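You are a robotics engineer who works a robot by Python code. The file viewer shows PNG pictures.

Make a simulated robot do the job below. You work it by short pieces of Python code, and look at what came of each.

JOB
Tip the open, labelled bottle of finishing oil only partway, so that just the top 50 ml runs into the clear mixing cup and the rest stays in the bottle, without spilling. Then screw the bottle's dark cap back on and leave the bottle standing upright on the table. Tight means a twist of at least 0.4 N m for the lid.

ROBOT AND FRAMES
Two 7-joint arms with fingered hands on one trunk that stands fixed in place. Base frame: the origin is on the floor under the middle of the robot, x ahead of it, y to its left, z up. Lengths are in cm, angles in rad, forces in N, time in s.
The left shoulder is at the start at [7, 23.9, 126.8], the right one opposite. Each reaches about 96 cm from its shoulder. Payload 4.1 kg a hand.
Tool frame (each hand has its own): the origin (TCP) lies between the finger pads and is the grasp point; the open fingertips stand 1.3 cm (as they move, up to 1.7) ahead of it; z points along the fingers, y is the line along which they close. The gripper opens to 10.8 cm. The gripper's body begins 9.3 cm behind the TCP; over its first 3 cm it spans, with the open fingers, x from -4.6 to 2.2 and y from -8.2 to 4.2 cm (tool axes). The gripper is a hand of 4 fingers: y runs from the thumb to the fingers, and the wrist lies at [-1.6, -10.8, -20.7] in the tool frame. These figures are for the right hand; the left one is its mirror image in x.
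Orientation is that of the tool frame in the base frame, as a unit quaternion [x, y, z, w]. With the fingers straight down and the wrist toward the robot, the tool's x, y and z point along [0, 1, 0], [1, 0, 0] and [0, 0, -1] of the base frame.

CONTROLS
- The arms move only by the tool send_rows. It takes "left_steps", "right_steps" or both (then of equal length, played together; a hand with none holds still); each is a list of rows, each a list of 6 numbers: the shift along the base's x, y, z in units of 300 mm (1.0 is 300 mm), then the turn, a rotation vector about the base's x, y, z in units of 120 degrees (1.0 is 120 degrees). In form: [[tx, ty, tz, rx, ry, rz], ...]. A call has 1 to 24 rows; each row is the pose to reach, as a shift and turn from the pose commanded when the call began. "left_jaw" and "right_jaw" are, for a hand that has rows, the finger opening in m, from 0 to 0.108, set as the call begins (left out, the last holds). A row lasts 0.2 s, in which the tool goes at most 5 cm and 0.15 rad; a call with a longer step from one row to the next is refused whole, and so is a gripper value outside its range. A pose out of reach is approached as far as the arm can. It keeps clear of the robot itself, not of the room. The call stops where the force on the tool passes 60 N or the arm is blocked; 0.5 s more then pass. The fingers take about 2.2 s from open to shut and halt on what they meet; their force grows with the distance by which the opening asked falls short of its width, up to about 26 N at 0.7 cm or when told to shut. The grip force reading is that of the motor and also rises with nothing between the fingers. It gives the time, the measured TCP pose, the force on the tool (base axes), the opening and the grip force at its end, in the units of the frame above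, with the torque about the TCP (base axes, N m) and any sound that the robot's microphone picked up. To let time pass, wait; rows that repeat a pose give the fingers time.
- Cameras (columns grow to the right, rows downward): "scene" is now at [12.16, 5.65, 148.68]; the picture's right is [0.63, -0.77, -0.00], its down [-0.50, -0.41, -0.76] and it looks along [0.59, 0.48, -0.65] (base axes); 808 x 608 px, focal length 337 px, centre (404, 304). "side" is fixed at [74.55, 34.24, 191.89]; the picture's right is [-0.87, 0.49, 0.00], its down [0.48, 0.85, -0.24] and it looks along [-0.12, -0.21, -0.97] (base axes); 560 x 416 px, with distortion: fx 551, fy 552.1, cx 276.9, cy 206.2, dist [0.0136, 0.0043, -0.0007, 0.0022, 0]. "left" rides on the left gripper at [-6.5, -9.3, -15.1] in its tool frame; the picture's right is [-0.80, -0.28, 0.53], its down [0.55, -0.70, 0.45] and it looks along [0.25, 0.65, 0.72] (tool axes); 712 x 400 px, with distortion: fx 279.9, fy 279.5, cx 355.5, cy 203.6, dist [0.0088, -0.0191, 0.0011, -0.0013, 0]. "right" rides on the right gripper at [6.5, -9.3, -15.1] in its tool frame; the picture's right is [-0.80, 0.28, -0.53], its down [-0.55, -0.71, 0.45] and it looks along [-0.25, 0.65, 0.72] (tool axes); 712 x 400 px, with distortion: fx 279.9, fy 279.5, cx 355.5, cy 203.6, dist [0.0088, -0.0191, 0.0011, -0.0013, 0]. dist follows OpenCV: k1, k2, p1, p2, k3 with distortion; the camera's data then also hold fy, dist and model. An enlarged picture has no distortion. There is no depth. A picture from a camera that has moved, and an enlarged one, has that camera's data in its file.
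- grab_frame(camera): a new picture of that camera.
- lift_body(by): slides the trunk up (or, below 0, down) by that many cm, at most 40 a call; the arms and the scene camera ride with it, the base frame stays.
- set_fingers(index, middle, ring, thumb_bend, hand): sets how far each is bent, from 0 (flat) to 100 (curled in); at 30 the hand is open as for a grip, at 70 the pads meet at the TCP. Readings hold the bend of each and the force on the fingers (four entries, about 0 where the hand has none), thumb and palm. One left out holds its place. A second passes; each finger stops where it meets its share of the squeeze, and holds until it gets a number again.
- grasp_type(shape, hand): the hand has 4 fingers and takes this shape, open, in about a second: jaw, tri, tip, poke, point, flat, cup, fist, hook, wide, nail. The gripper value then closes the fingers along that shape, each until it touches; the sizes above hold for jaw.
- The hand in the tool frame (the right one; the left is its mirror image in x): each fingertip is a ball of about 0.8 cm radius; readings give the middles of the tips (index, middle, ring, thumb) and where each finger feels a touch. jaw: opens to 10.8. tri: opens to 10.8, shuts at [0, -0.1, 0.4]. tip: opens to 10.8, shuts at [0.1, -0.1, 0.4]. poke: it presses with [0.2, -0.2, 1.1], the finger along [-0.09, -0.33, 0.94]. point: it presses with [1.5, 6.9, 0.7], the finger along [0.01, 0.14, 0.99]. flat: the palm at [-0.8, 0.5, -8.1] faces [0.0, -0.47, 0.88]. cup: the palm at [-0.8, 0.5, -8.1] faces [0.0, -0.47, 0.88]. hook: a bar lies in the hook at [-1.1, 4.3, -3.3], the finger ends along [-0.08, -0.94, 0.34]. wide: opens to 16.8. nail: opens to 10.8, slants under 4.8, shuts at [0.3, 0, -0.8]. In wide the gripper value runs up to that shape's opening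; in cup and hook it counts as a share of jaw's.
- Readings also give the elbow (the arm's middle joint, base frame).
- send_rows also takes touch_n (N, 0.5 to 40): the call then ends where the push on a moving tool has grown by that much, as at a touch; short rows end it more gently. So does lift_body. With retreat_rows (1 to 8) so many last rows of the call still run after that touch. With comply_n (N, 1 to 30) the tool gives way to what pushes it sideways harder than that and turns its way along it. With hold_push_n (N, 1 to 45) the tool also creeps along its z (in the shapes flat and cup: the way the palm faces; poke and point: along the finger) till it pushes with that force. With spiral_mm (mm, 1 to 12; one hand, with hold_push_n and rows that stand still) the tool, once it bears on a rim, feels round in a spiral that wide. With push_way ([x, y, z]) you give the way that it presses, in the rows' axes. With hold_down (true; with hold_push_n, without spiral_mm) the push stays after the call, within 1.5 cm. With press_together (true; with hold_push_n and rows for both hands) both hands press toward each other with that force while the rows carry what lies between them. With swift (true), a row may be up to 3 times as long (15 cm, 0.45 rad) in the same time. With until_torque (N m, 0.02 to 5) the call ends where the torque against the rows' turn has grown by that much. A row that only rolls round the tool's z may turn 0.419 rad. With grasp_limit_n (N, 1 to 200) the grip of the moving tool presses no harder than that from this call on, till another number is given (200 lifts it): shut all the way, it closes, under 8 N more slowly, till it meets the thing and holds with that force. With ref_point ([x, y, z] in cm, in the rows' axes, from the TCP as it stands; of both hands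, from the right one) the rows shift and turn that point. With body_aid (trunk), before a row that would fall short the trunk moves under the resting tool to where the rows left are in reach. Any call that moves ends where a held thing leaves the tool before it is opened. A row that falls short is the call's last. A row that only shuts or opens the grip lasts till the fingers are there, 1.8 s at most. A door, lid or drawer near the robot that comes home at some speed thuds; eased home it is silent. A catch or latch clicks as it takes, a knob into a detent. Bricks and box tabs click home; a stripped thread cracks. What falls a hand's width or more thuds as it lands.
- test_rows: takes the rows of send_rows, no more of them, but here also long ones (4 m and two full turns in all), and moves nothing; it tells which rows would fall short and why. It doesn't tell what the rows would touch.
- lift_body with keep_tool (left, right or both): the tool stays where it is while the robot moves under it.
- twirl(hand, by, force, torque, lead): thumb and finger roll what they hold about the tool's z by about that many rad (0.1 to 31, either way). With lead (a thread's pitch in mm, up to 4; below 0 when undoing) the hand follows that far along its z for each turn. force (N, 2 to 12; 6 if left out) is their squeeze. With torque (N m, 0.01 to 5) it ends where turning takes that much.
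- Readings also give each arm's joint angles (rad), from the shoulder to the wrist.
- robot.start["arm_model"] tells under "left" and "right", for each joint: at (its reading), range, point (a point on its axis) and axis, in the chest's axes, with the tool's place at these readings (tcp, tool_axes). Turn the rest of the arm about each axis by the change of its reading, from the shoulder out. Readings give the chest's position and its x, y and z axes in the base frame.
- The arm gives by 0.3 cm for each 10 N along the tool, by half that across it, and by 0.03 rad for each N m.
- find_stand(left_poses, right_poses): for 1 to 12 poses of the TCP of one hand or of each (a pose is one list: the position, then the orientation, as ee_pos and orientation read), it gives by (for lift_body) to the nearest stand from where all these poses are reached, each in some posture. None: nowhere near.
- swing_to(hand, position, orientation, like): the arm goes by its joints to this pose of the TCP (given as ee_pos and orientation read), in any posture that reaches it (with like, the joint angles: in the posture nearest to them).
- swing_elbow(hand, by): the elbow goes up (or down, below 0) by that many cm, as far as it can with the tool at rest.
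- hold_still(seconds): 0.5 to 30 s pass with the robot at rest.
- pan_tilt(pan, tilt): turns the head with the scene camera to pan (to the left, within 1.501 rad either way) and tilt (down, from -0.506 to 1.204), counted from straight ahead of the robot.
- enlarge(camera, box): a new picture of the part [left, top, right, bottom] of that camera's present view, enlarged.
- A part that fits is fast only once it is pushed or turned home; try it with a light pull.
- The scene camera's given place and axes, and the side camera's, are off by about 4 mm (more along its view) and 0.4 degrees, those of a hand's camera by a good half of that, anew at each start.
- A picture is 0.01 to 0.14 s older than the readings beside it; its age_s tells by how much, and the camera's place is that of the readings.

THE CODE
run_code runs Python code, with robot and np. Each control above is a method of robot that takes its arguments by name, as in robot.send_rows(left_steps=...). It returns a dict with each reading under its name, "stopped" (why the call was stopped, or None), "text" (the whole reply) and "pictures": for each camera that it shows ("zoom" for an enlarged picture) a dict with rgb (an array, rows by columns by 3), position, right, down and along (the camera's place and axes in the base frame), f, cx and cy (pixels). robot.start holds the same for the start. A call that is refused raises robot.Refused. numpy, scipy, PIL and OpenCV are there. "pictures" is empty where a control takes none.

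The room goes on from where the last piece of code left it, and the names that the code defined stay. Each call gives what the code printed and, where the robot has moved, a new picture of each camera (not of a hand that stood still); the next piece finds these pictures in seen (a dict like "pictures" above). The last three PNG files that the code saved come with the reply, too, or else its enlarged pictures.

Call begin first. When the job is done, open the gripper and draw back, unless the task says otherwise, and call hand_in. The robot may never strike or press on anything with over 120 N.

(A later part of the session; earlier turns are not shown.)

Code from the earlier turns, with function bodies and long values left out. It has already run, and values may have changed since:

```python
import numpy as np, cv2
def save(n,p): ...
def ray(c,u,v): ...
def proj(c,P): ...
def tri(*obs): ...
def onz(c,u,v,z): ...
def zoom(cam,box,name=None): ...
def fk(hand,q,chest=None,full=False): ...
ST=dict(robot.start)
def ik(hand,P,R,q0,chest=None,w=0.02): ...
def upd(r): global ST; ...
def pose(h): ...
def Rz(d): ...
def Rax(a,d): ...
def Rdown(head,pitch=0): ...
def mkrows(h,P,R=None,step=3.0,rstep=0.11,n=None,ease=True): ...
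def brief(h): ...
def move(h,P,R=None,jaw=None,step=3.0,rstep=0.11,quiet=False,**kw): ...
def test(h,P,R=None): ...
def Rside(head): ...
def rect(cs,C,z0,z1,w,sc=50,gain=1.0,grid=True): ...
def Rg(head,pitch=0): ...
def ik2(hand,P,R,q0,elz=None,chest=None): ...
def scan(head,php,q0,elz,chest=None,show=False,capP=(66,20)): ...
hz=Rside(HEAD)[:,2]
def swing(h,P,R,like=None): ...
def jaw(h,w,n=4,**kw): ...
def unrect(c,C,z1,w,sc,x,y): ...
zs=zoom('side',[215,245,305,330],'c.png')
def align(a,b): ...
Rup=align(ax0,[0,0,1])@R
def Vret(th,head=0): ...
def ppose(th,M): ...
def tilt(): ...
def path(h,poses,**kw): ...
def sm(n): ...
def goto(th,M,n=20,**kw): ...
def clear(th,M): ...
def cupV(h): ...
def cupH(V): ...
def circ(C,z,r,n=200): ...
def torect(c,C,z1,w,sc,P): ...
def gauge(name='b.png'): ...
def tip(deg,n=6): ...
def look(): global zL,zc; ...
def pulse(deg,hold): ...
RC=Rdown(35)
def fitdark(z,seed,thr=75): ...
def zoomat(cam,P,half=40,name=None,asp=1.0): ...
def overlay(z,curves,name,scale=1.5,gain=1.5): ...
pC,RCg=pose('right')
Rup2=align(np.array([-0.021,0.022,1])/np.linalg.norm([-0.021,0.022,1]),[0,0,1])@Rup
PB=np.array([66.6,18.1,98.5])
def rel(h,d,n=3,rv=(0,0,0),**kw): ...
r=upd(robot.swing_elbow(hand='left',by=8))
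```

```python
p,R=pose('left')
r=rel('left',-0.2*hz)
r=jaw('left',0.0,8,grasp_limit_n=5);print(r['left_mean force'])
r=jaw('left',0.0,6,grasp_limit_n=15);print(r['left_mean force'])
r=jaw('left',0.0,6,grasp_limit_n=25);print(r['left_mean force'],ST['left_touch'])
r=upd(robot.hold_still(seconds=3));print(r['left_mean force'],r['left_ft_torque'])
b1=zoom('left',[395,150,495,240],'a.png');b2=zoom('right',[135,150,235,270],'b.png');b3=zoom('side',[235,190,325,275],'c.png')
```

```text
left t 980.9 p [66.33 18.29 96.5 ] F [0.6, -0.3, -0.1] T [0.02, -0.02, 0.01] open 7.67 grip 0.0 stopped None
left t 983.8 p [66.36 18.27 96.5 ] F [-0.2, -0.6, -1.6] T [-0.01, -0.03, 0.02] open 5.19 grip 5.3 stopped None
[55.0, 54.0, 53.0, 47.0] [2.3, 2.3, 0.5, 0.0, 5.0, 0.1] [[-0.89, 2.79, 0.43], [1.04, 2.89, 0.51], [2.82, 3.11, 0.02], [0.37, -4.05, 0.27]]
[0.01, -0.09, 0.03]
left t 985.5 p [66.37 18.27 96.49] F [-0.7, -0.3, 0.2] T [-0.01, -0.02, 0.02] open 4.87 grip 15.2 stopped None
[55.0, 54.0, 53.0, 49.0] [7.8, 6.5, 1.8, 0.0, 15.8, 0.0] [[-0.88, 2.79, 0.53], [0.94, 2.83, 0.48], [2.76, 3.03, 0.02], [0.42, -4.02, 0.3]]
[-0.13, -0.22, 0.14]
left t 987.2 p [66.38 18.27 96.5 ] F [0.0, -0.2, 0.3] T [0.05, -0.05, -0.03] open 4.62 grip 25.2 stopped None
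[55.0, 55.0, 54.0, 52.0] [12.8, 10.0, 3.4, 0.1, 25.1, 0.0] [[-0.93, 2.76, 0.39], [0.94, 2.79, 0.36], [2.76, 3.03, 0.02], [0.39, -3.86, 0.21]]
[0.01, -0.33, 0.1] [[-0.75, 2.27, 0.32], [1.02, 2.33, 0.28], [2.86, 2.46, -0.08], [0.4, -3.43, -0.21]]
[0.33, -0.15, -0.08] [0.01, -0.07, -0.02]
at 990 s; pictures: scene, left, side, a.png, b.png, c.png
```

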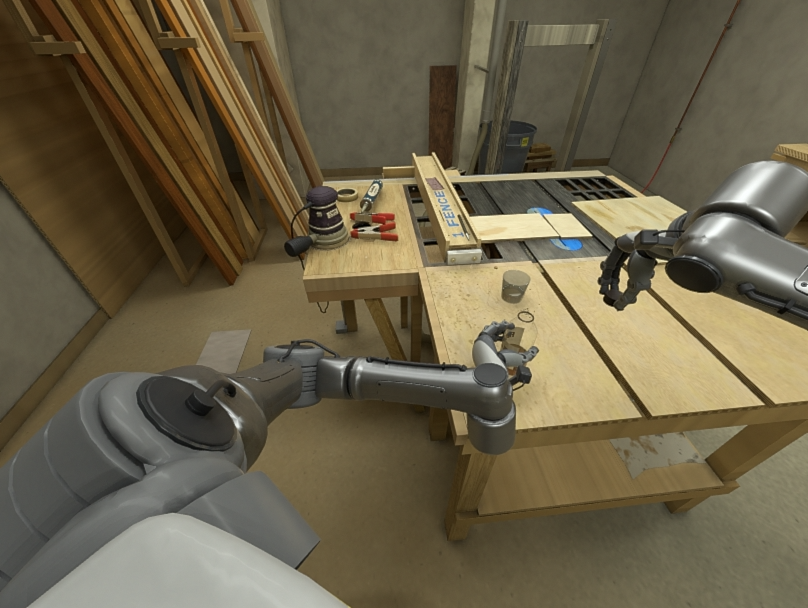

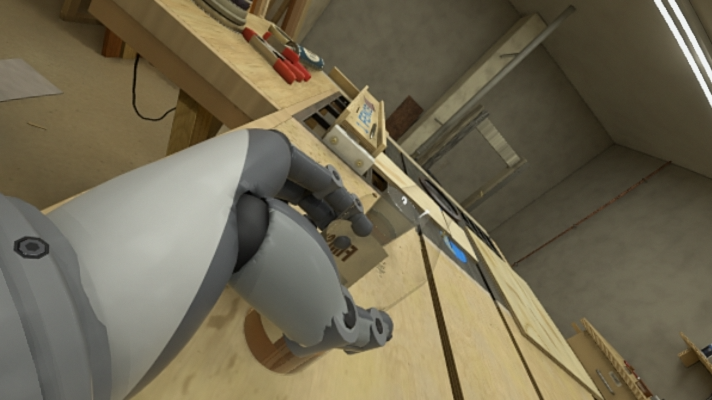

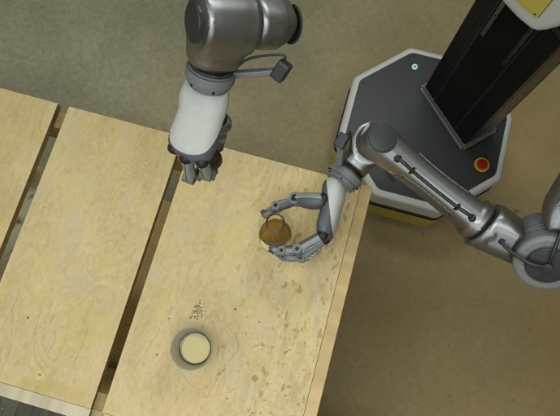

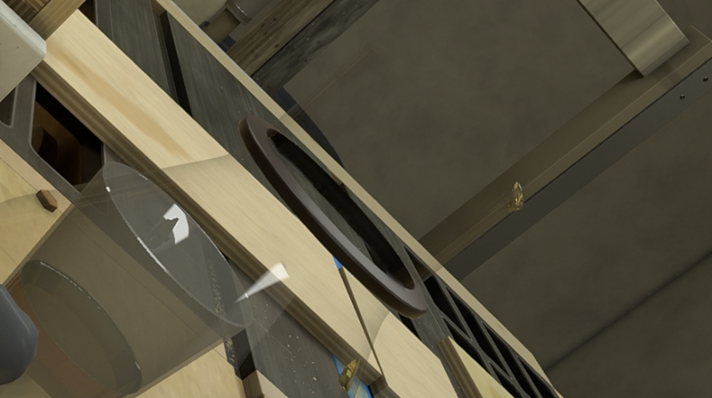

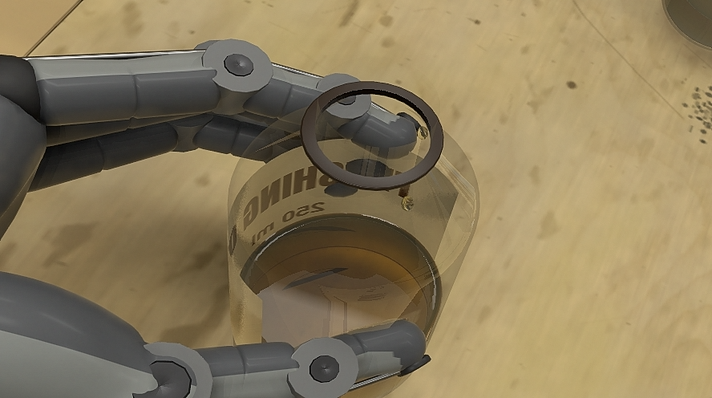

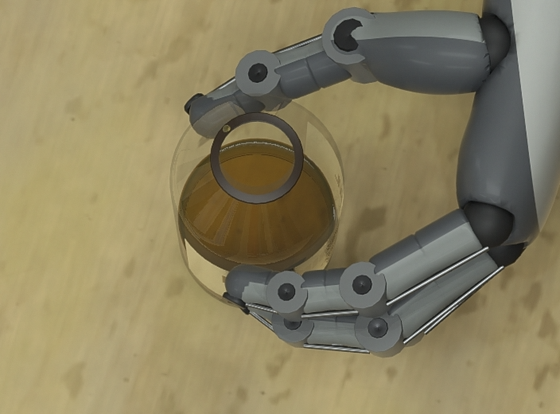

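```python
print(tri((b1,333,215),(b2,372,135),(b3,257,158)),tri((b1,333,215),(b2,372,135)),onz(b2,372,135,103.05))
N=tri((b1,333,215),(b2,372,135))[0]
zl1=zoom('left',[330,140,510,290]);zl3=zoom('left',[220,270,380,390])
save('a.png',rect([zl3,zl1],N[:2],84,107,5,45,1.6))
zr=zoom('right',[100,150,260,290]);save('b.png',rect([zr],N[:2],82,107,5,45,1.6))
RS=Rdown(95)
cap_t=np.array([-0.17,-0.03,0])
test('right',np.r_[N[:2],108.5]-RS@cap_t,RS)
```

```text
(array([ 65.47,  17.71, 103.28]), [0.27, 0.3, 0.12]) (array([ 65.3 ,  17.62, 103.37]), [0.26, 0.26]) [ 65.35  18.06 103.05]
every row is in reach
right fingertips at the last pose, as now bent (base frame): [[64.2, 19.1, 108.0], [65.9, 19.5, 108.0], [67.9, 17.3, 115.5], [65.5, 15.4, 108.1]]
at 990 s; pictures: scene, side, a.png, b.png
```

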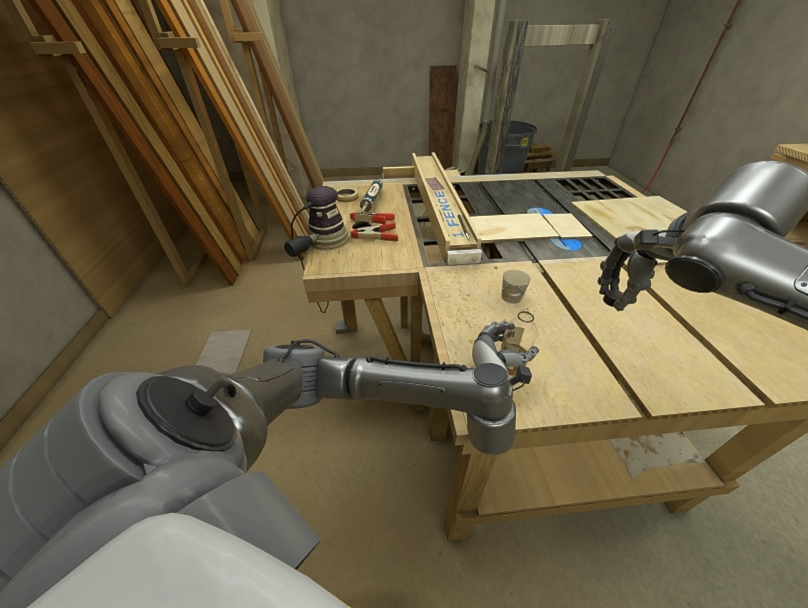

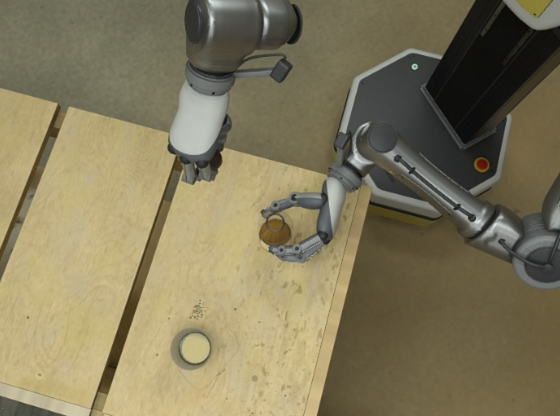

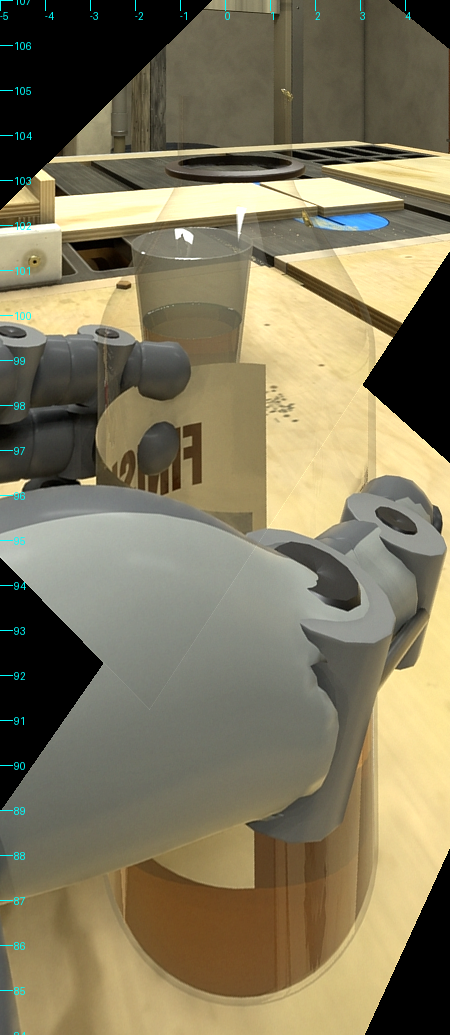

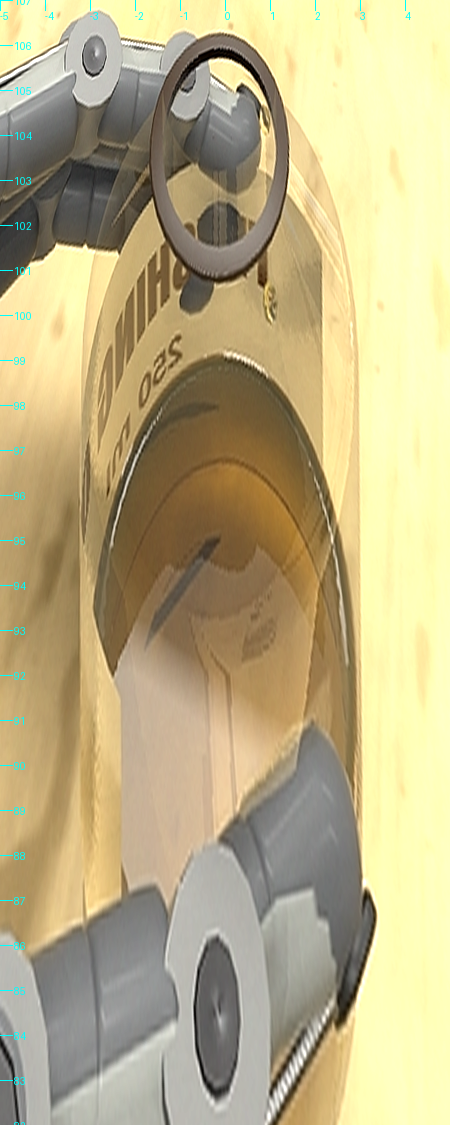

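```python
N=np.array([65.45,17.7,103.05])
r=move('right',np.r_[N[:2],110]-RS@cap_t,RS,step=1.5);print(ST['right_joint angles'],ST['right_elbow'])
r=move('right',np.r_[N[:2],106.9]-RS@cap_t,RS,step=0.5,touch_n=3)
def look2():
    global zl1,zr,zs
    zl1=zoom('left',[395,105,555,245]);save('a.png',rect([zl1],N[:2],101.5,108.5,4,110,1.8))
    zr=zoom('right',[270,215,400,325],'b.png')
    zs=zoomat('scene',N+[0,0,2],22);save('c.png',rect([zs],N[:2],100,109,4,100,1.8))
look2()
```

```text
right t 992.9 p [ 65.25  17.51 109.92] F [-1.2, 0.4, 0.3] T [0.0, -0.02, -0.01] open 2.38 grip 9.9 stopped None
[1.485, 0.29, -1.025, 1.267, 1.691, -1.19, -0.463] [47.47, -20.9, 126.6]
right t 994.8 p [ 65.3   17.99 106.97] F [-0.2, -0.8, -0.7] T [0.03, 0.0, 0.0] open 2.46 grip 10.0 stopped None
at 995 s; pictures: scene, right, side, a.png, b.png, c.png
```

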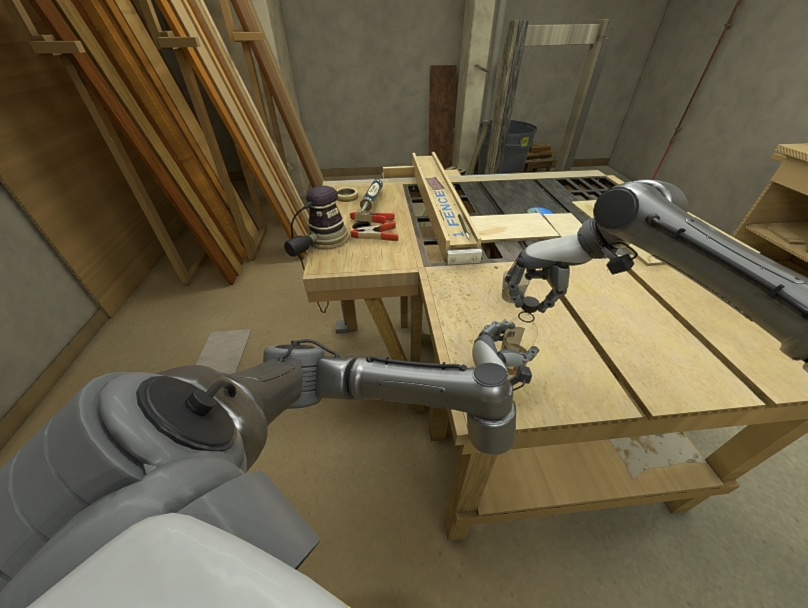

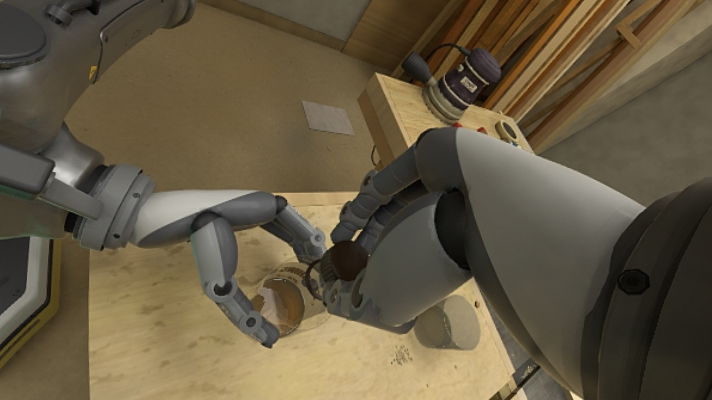

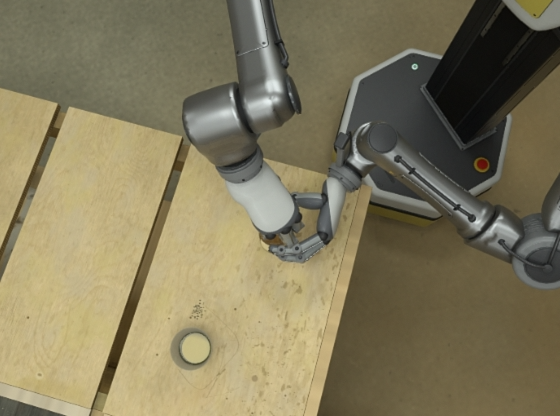

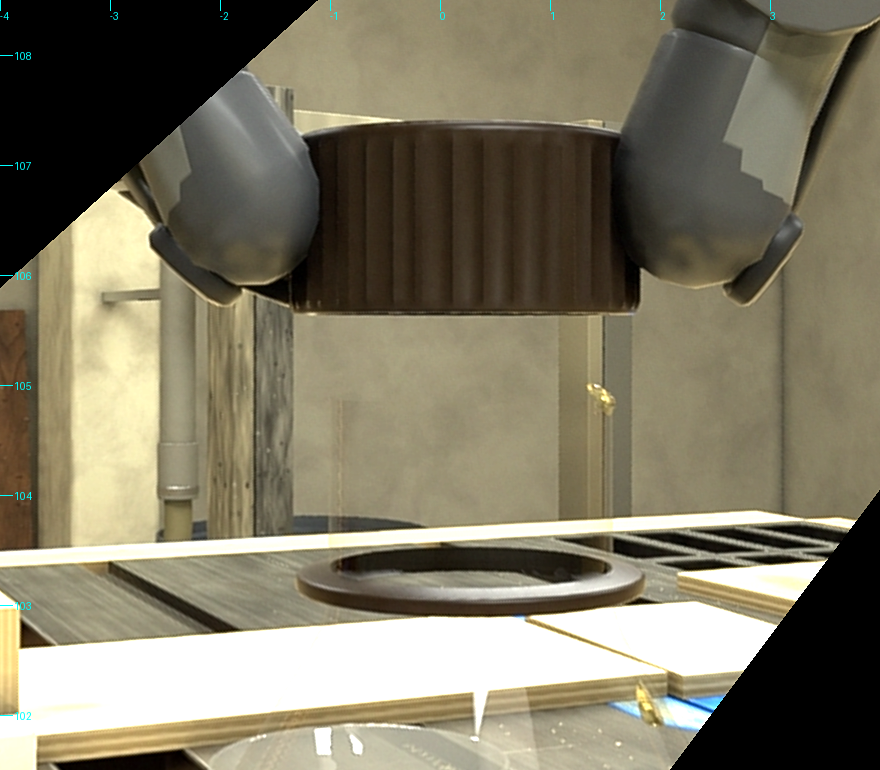

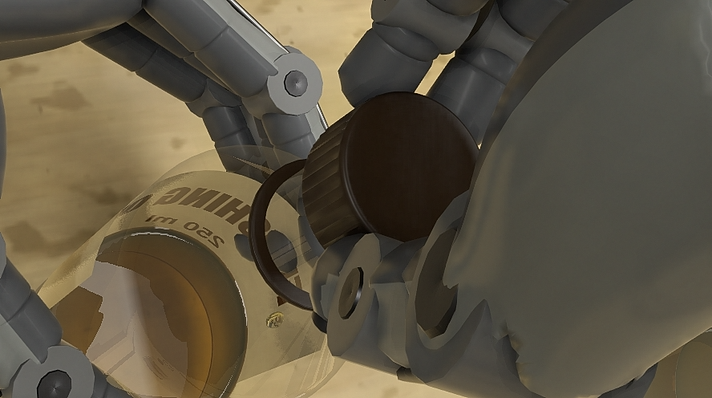

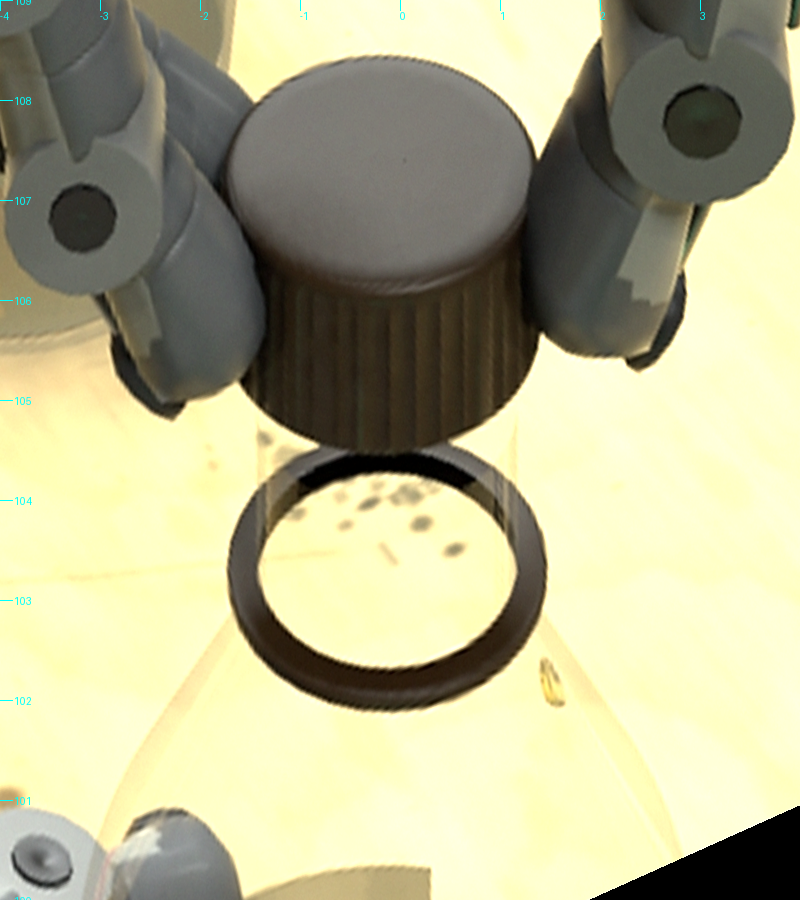

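```python
r=rel('right',[0.02,-0.06,-0.5],5,touch_n=3)
r=rel('right',[0,0,-1.4],20,touch_n=2.5)
r=upd(robot.hold_still(seconds=2));print(r['right_mean force'],r['left_mean force'],r['right_ft_torque'])
def look2():
    global zl1,zr,zs
    zl1=zoom('left',[395,105,555,245]);save('a.png',rect([zl1],N[:2],101.5,107.5,4,110,1.8))
    zs=zoomat('scene',N+[0,0,2],22);save('c.png',rect([zs],N[:2],100,108,4,100,1.8))
look2()
```

```text
right t 996.3 p [ 65.28  17.84 106.57] F [0.2, -0.3, 0.0] T [-0.01, 0.0, 0.02] open 2.41 grip 10.0 stopped None
right t 1000.9 p [ 65.36  17.86 105.16] F [-0.8, 0.6, 0.7] T [-0.01, 0.0, -0.01] open 2.4 grip 10.1 stopped stopped in row 20 (right hand): the force on the tool changed by as much as was asked; the commanded pose now lies on the row's line, as far along as the tool got
[-0.33, -0.07, 1.01] [0.31, 0.44, 0.2] [0.03, 0.01, -0.02]
at 1003 s; pictures: scene, right, side, a.png, c.png
```

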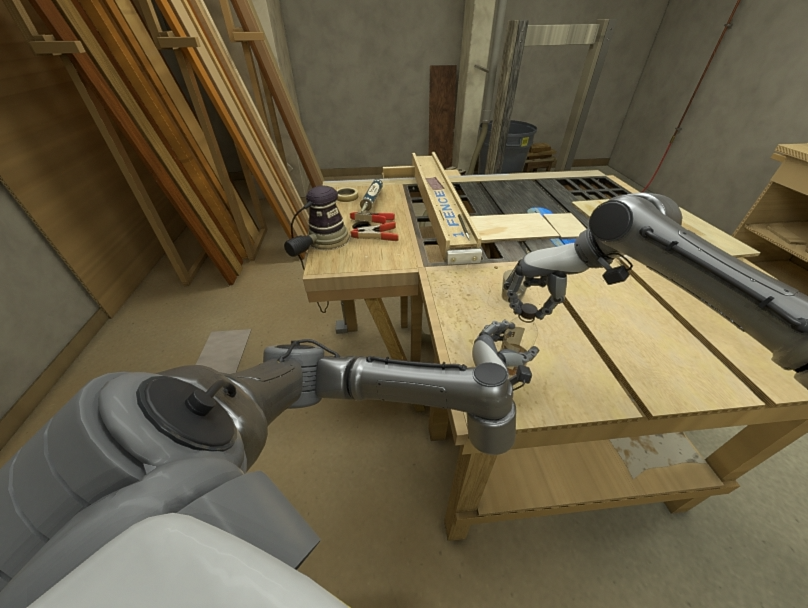

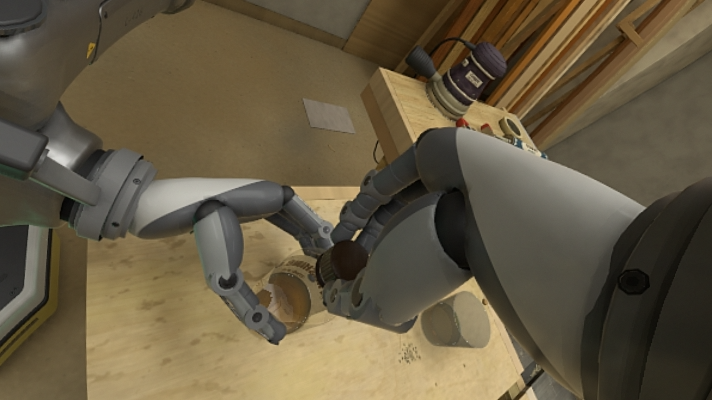

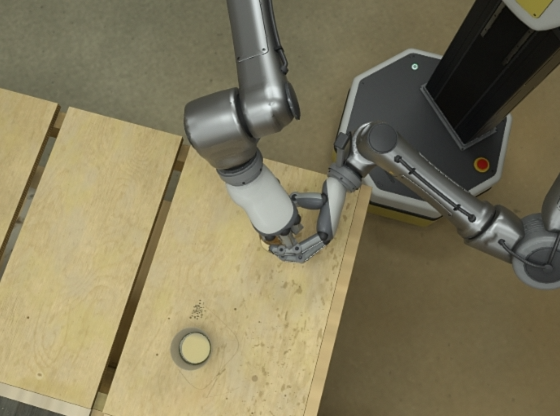

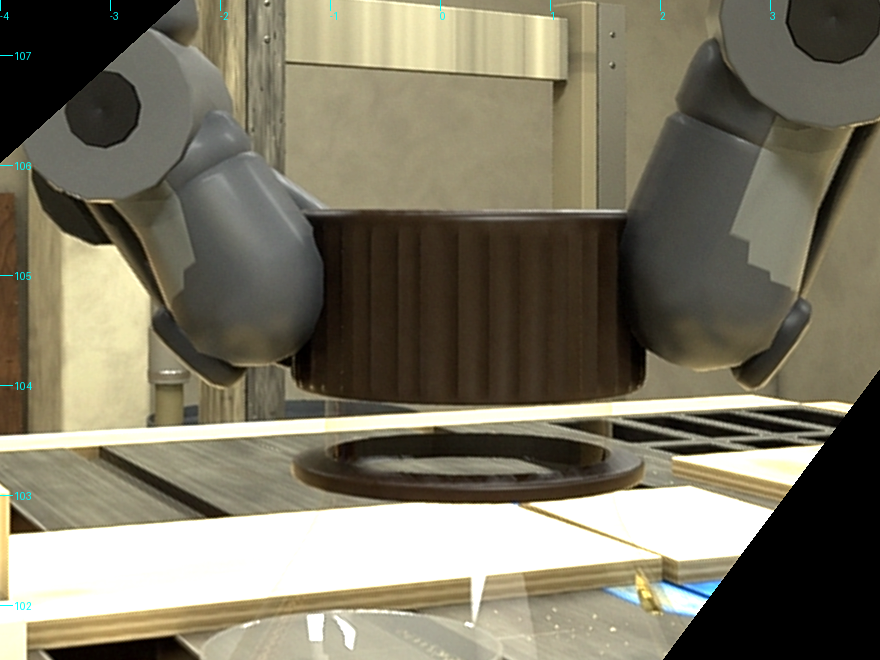

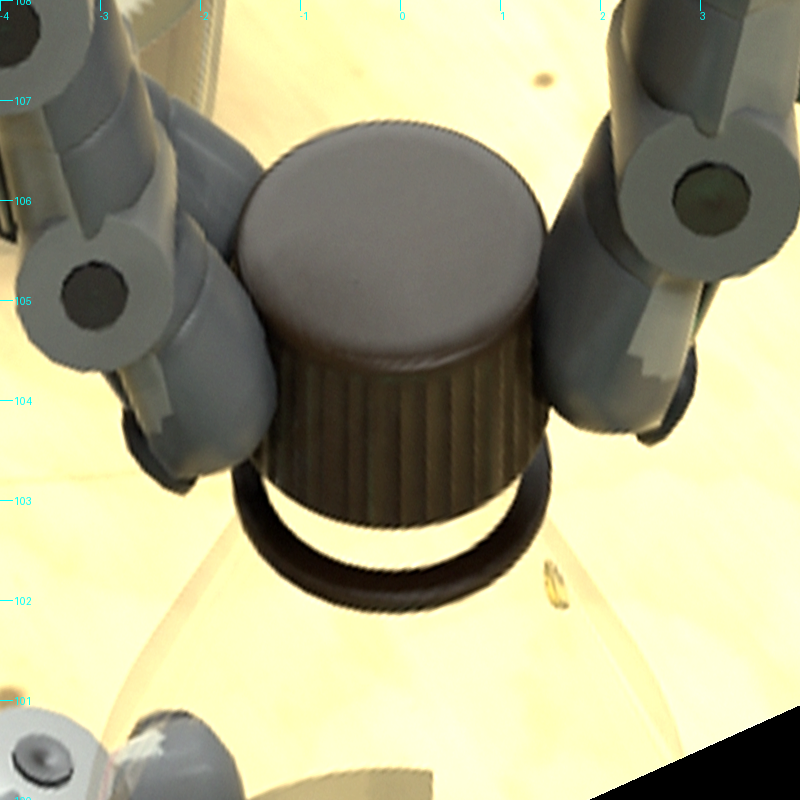

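```python
def heading(h='right'):
    p,R=pose(h);return np.degrees(np.arctan2(R[1,1],R[0,1]))
def turn(deg,n,push=3,tq=0.3,**kw):
    p,R=pose('right');h0=heading()
    rows=[[0,0,0,0,0,deg/120*s] for s in np.arange(1,n+1)/n]
    a=dict(right_steps=rows,ref_point=(R@cap_t).tolist(),**kw)
    if push:a['hold_push_n']=push
    if tq:a['until_torque']=tq
    r=upd(robot.send_rows(**a));brief('right');p,R=pose('right')
    print(' turned',round(heading()-h0,1),'heading',round(heading(),1),'centre',p+R@cap_t,'tilt',R[:,2],'LF',ST['left_wrist_force'],'LT',ST['left_ft_torque'],ST['right_finger forces'],[l for l in r['text'].split('\n') if 'sound' in l.lower() or 'click' in l.lower()])
    return r
r=turn(-50,14)
r=turn(-55,14)
print(r['text'])
look2()
```

```text
right t 1006.2 p [ 65.36  18.07 105.16] F [0.1, 0.4, 2.4] T [0.04, -0.04, 0.03] open 2.42 grip 9.7 stopped None
 turned -50.4 heading 44.7 centre [ 65.458  17.928 105.16 ] tilt [ 0.003  0.003 -1.   ] LF [-0.6, -1.2, 0.3] LT [0.01, 0.0, -0.04] [4.4, 5.3, 0.1, 0.1, 8.6, 0.0] []
right t 1009.5 p [ 65.62  17.99 105.11] F [0.2, 1.8, 2.7] T [-0.02, -0.03, 0.04] open 2.35 grip 9.8 stopped None
 turned -54.9 heading -10.1 centre [ 65.561  17.828 105.11 ] tilt [-0.002 -0.001 -1.   ] LF [-1.4, -0.4, 0.0] LT [0.08, -0.05, -0.04] [4.9, 5.3, 0.1, 0.1, 8.5, 0.0] []
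clock: 1009.5
left_ee_pos: [66.36, 18.3, 96.49]
left_orientation: [0.108, 0.766, -0.075, 0.629]
left_wrist_force: [-1.4, -0.4, 0.0]
left_ft_torque: [0.08, -0.05, -0.04]
left_opening: 4.72
left_gripper_force: 25.1
left_shape: jaw
left_bend: [57.0, 56.0, 54.0, 53.0]
left_finger forces: [13.5, 10.0, 3.1, 0.0, 25.7, 0.1]
left_fingertips: [[-0.91, 2.6, 0.44], [1.01, 2.72, 0.36], [2.7, 3.05, 0.02], [0.43, -4.02, 0.34]]
left_touch: [[-0.94, 2.15, 0.31], [1.04, 2.3, 0.19], [2.65, 2.44, -0.2], [0.39, -3.6, -0.4]]
left_joint angles: [0.531, 0.656, -0.887, 2.044, 2.552, 1.585, -0.325]
left_elbow: [28.15, 43.56, 100.83]
right_ee_pos: [65.62, 17.99, 105.11]
right_orientation: [0.767, 0.642, -0.001, 0.0]
right_wrist_force: [0.2, 1.8, 2.7]
right_ft_torque: [-0.02, -0.03, 0.04]
right_opening: 2.35
right_gripper_force: 9.8
right_shape: tri
right_bend: [64.0, 61.0, 100.0, 60.0]
right_finger forces: [4.9, 5.3, 0.1, 0.1, 8.5, 0.0]
right_fingertips: [[0.99, 1.65, 0.4], [-0.96, 1.9, 0.34], [-2.7, -0.47, -7.12], [-0.08, -2.13, 0.28]]
right_touch: [[0.65, 1.2, 0.41], [-0.72, 1.43, 0.42], -, [-0.18, -1.61, 0.36]]
right_joint angles: [1.401, 0.087, -1.201, 1.426, 0.688, -1.73, 1.662]
right_elbow: [45.47, -14.53, 120.48]
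right joints allow a turn about the tool's z of: [1.047, -2.269]
trunk travel left (down, up): [-77.5, 16.5]
chest position: [0.47, 0.17, 126.75]
chest axes: [[1.0, 0.0, -0.004], [0.0, 1.0, -0.0018], [0.004, 0.0018, 1.0]]
head pan, tilt: [0.684, 0.705]
at 1010 s; pictures: scene, right, side, a.png, c.png
```

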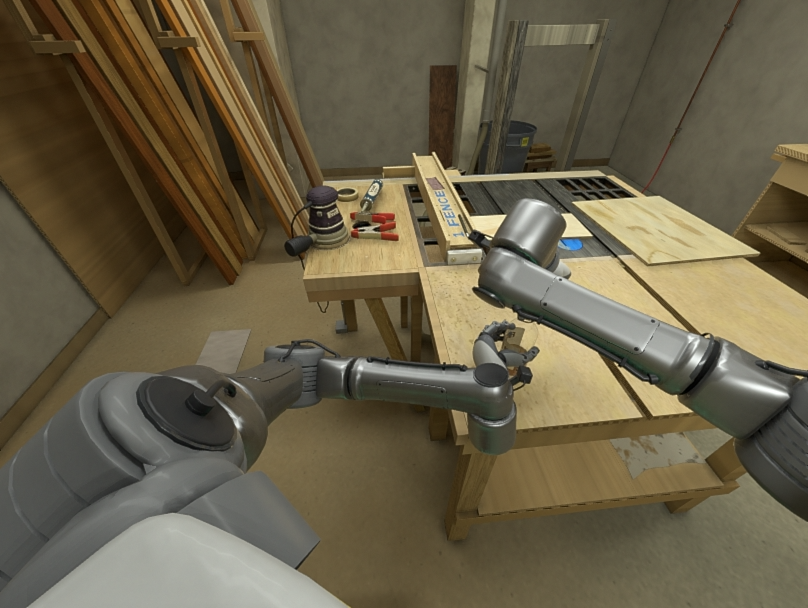

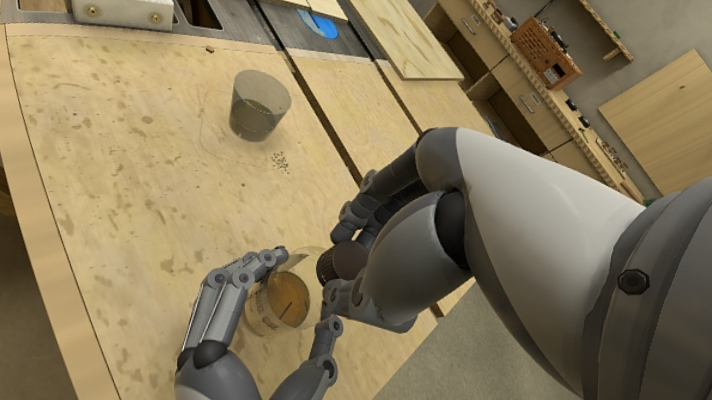

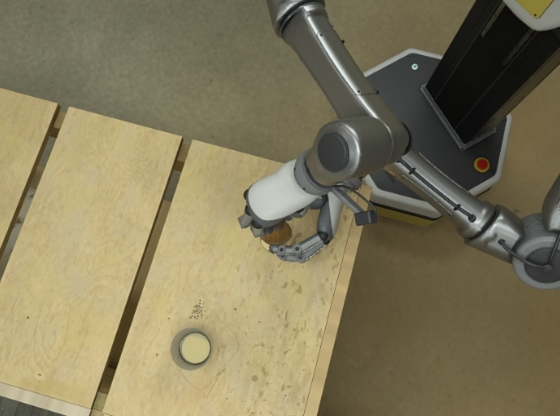

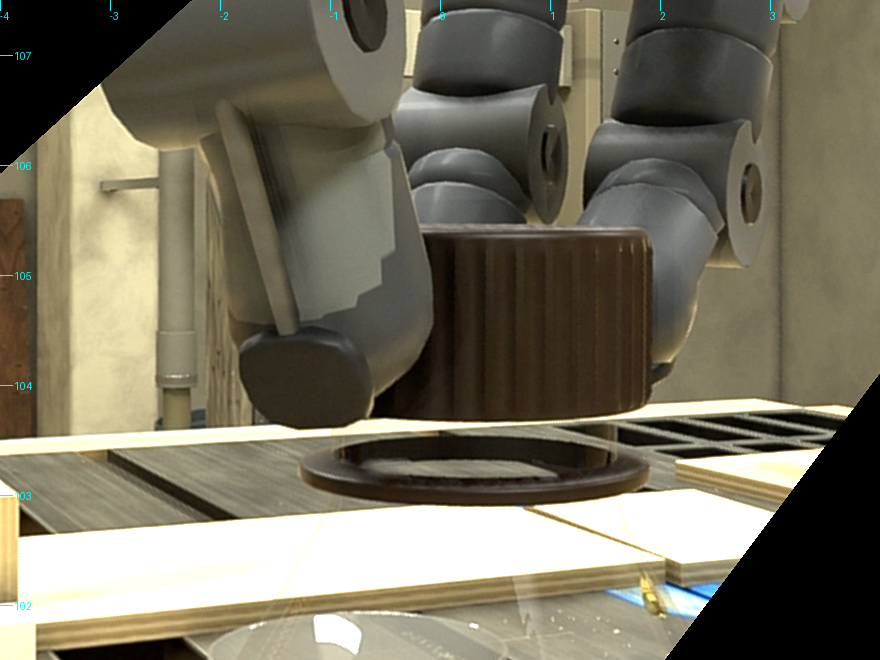

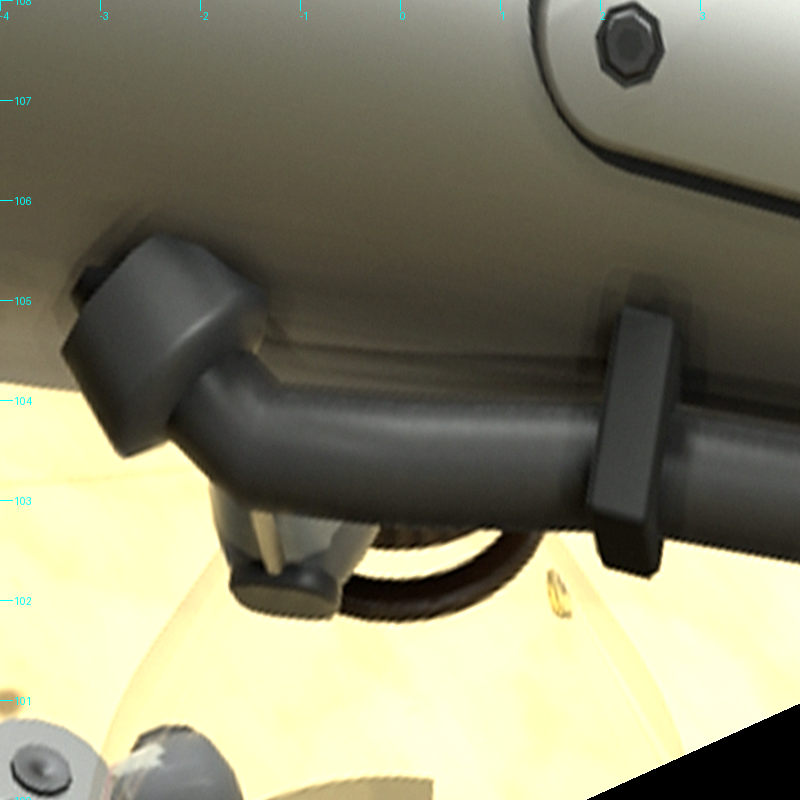

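```python
def regrip(z,C=(65.47,17.87),hd=95,f=12):
    r=jaw('right',0.055,5)
    R=Rdown(hd);P=np.r_[C,z]-R@cap_t
    r=move('right',P,R,rstep=0.13)
    r=move('right',P,R)
    r=jaw('right',0.0,8,grasp_limit_n=5)
    r=jaw('right',0.0,4,grasp_limit_n=f);print(r['right_mean force'],ST['right_touch'])
regrip(105.0)
r=turn(-105,24)
look2()
```

```text
right t 1012.2 p [ 65.62  18.1  104.97] F [-0.4, -0.2, 1.4] T [-0.01, 0.02, 0.01] open 5.39 grip 0.0 stopped None
[49.0, 50.0, 95.0, 50.0] [0.0, 0.0, 0.0, 0.0, 0.0, 0.0] [[0.9, 3.49, 0.38], [-0.93, 3.52, 0.38], [-2.74, -0.67, -6.0], [-0.32, -3.47, 0.32]]
right t 1015.7 p [ 65.35  17.86 104.99] F [-0.4, -0.8, -0.2] T [0.01, 0.02, 0.0] open 5.39 grip 0.1 stopped None
right t 1016.5 p [ 65.32  17.89 105.04] F [0.1, 0.4, 0.1] T [0.02, 0.01, 0.0] open 5.39 grip 0.1 stopped None
right t 1019.6 p [ 65.32  17.9  105.01] F [0.0, 0.7, 0.5] T [0.02, -0.02, 0.01] open 2.62 grip 4.5 stopped None
[63.0, 61.0, 100.0, 58.0] [1.3, 3.0, 0.0, 0.0, 3.7, 0.0] [[0.91, 1.68, 0.32], [-0.9, 1.88, 0.51], [-2.75, -0.55, -6.79], [-0.13, -2.29, 0.3]]
right t 1020.9 p [ 65.33  17.9  105.  ] F [0.5, 0.9, 0.6] T [-0.01, -0.02, -0.01] open 2.49 grip 9.0 stopped None
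[64.0, 62.0, 100.0, 59.0] [2.9, 5.1, 0.0, 0.1, 6.9, 0.1] [[0.9, 1.6, 0.37], [-1.02, 1.86, 0.36], [-2.62, -0.55, -6.97], [-0.13, -2.29, 0.3]]
[0.02, 0.47, -0.15] [[0.53, 1.2, 0.41], [-0.82, 1.37, 0.37], None, [-0.21, -1.69, 0.33]]
right t 1026.2 p [ 65.4   18.09 104.86] F [0.8, 2.8, 2.7] T [0.0, -0.03, 0.02] open 2.36 grip 11.8 stopped None
 turned -105.0 heading -10.2 centre [ 65.34   17.928 104.86 ] tilt [ 0.003 -0.    -1.   ] LF [-1.8, -2.0, 0.9] LT [0.11, -0.05, -0.02] [4.3, 7.8, 0.1, 0.1, 10.0, 0.0] []
at 1026 s; pictures: scene, side, a.png, c.png
```

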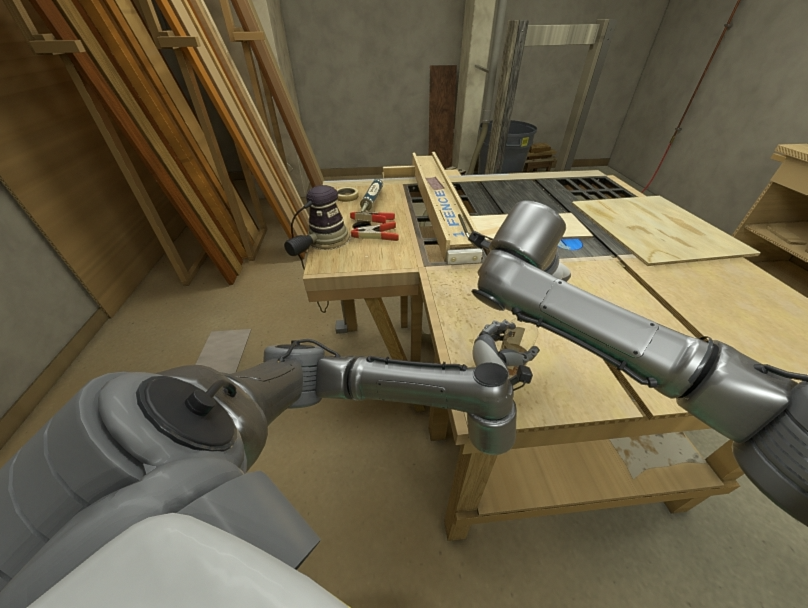

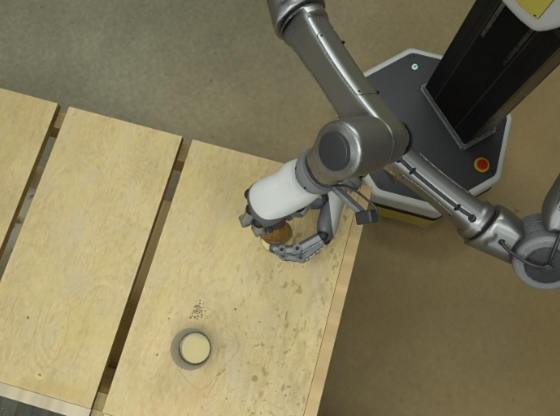

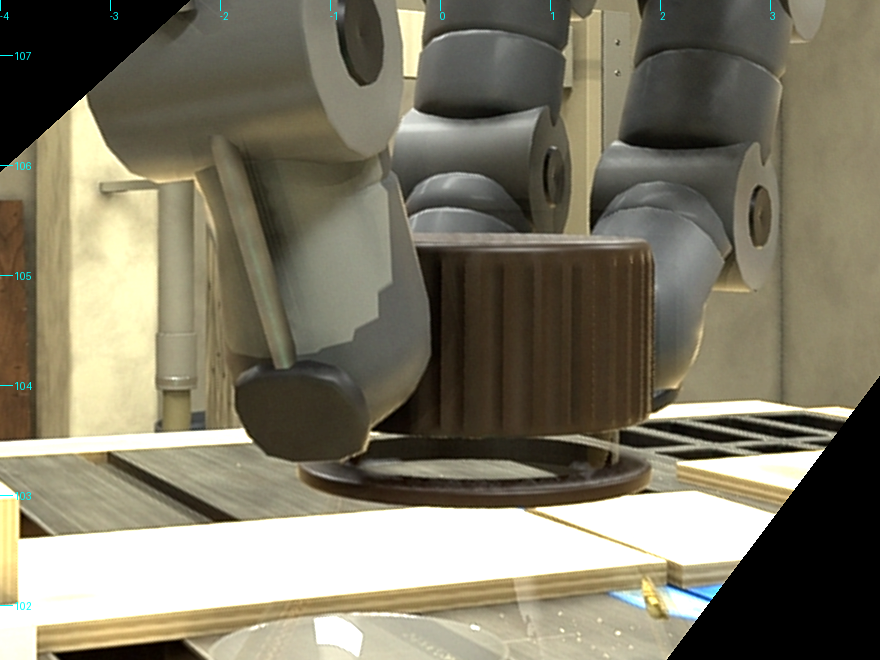

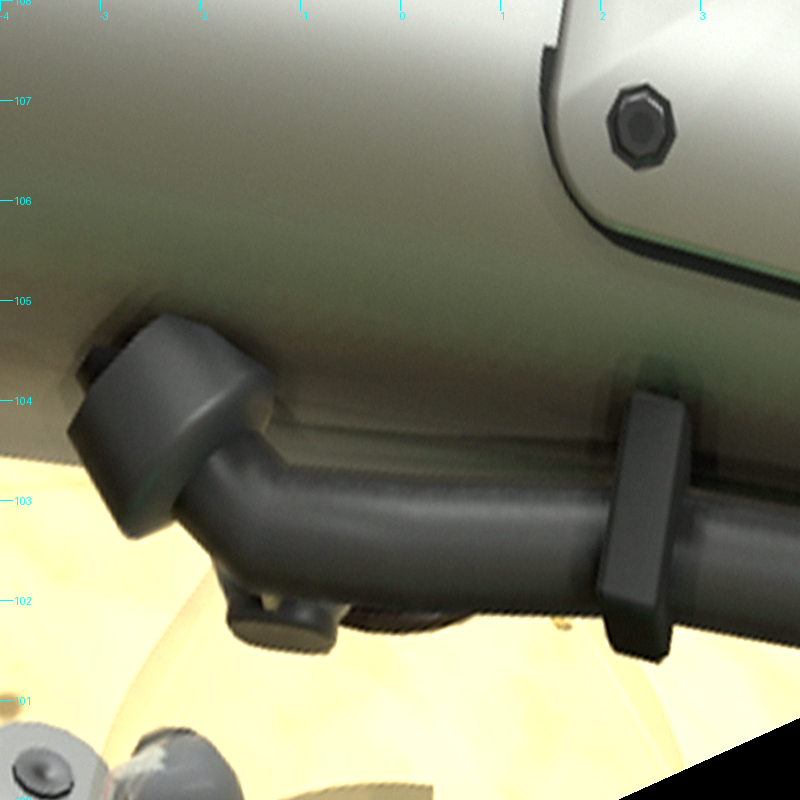

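```python
regrip(104.85,C=(65.48,17.78),f=20)
r=turn(-105,24,push=2.5)
def look3():
    global zl1
    zl1=zoom('left',[395,105,555,245]);save('a.png',rect([zl1],N[:2],101.5,107.5,4,110,1.8))
look3()
```

```text
right t 1028.9 p [ 65.41  18.   104.7 ] F [0.3, 0.3, -0.2] T [0.0, -0.02, 0.01] open 5.43 grip 0.1 stopped None
[49.0, 50.0, 95.0, 50.0] [0.0, 0.1, 0.1, 0.0, 0.1, 0.0] [[0.9, 3.53, 0.48], [-0.91, 3.46, 0.52], [-2.64, -0.84, -6.01], [-0.27, -3.49, 0.28]]
right t 1033.2 p [ 65.42  17.59 104.79] F [-0.5, 0.2, -1.1] T [0.0, 0.0, -0.02] open 5.43 grip 0.0 stopped None
right t 1033.9 p [ 65.36  17.99 104.82] F [0.7, -0.1, 0.3] T [0.0, 0.0, -0.01] open 5.43 grip 0.1 stopped None
right t 1037.2 p [ 65.34  18.02 104.82] F [-0.2, 0.4, -0.3] T [0.01, -0.02, 0.02] open 2.33 grip 3.5 stopped None
[62.0, 62.0, 100.0, 59.0] [2.0, 2.5, 0.1, 0.0, 3.6, 0.1] [[0.94, 1.77, 0.51], [-0.87, 1.91, 0.45], [-2.69, -0.68, -6.68], [-0.14, -2.29, 0.31]]
right t 1038.5 p [ 65.34  18.02 104.8 ] F [0.7, 0.8, -0.2] T [-0.03, 0.03, 0.04] open 2.21 grip 15.6 stopped None
[63.0, 62.0, 100.0, 60.0] [6.9, 8.2, 0.1, 0.1, 14.8, 0.0] [[0.87, 1.67, 0.36], [-0.98, 1.76, 0.48], [-2.71, -0.56, -7.1], [-0.12, -2.23, 0.27]]
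[0.3, 0.5, 0.18] [[0.55, 1.27, 0.4], [-0.89, 1.36, 0.53], None, [-0.06, -1.59, 0.27]]
right t 1043.9 p [ 65.36  18.06 104.65] F [0.1, 2.1, 1.4] T [0.02, -0.05, 0.25] open 2.03 grip 20.5 stopped stopped in row 17 (right hand): the torque grew by the amount asked; the commanded pose is now the measured one
 turned -67.6 heading 27.2 centre [ 65.411  17.895 104.65 ] tilt [ 0.004  0.002 -1.   ] LF [0.2, -1.4, 0.9] LT [0.06, 0.01, -0.23] [9.9, 10.1, 0.0, 0.0, 17.5, 0.0] []
at 1044 s; pictures: scene, right, side, a.png
```

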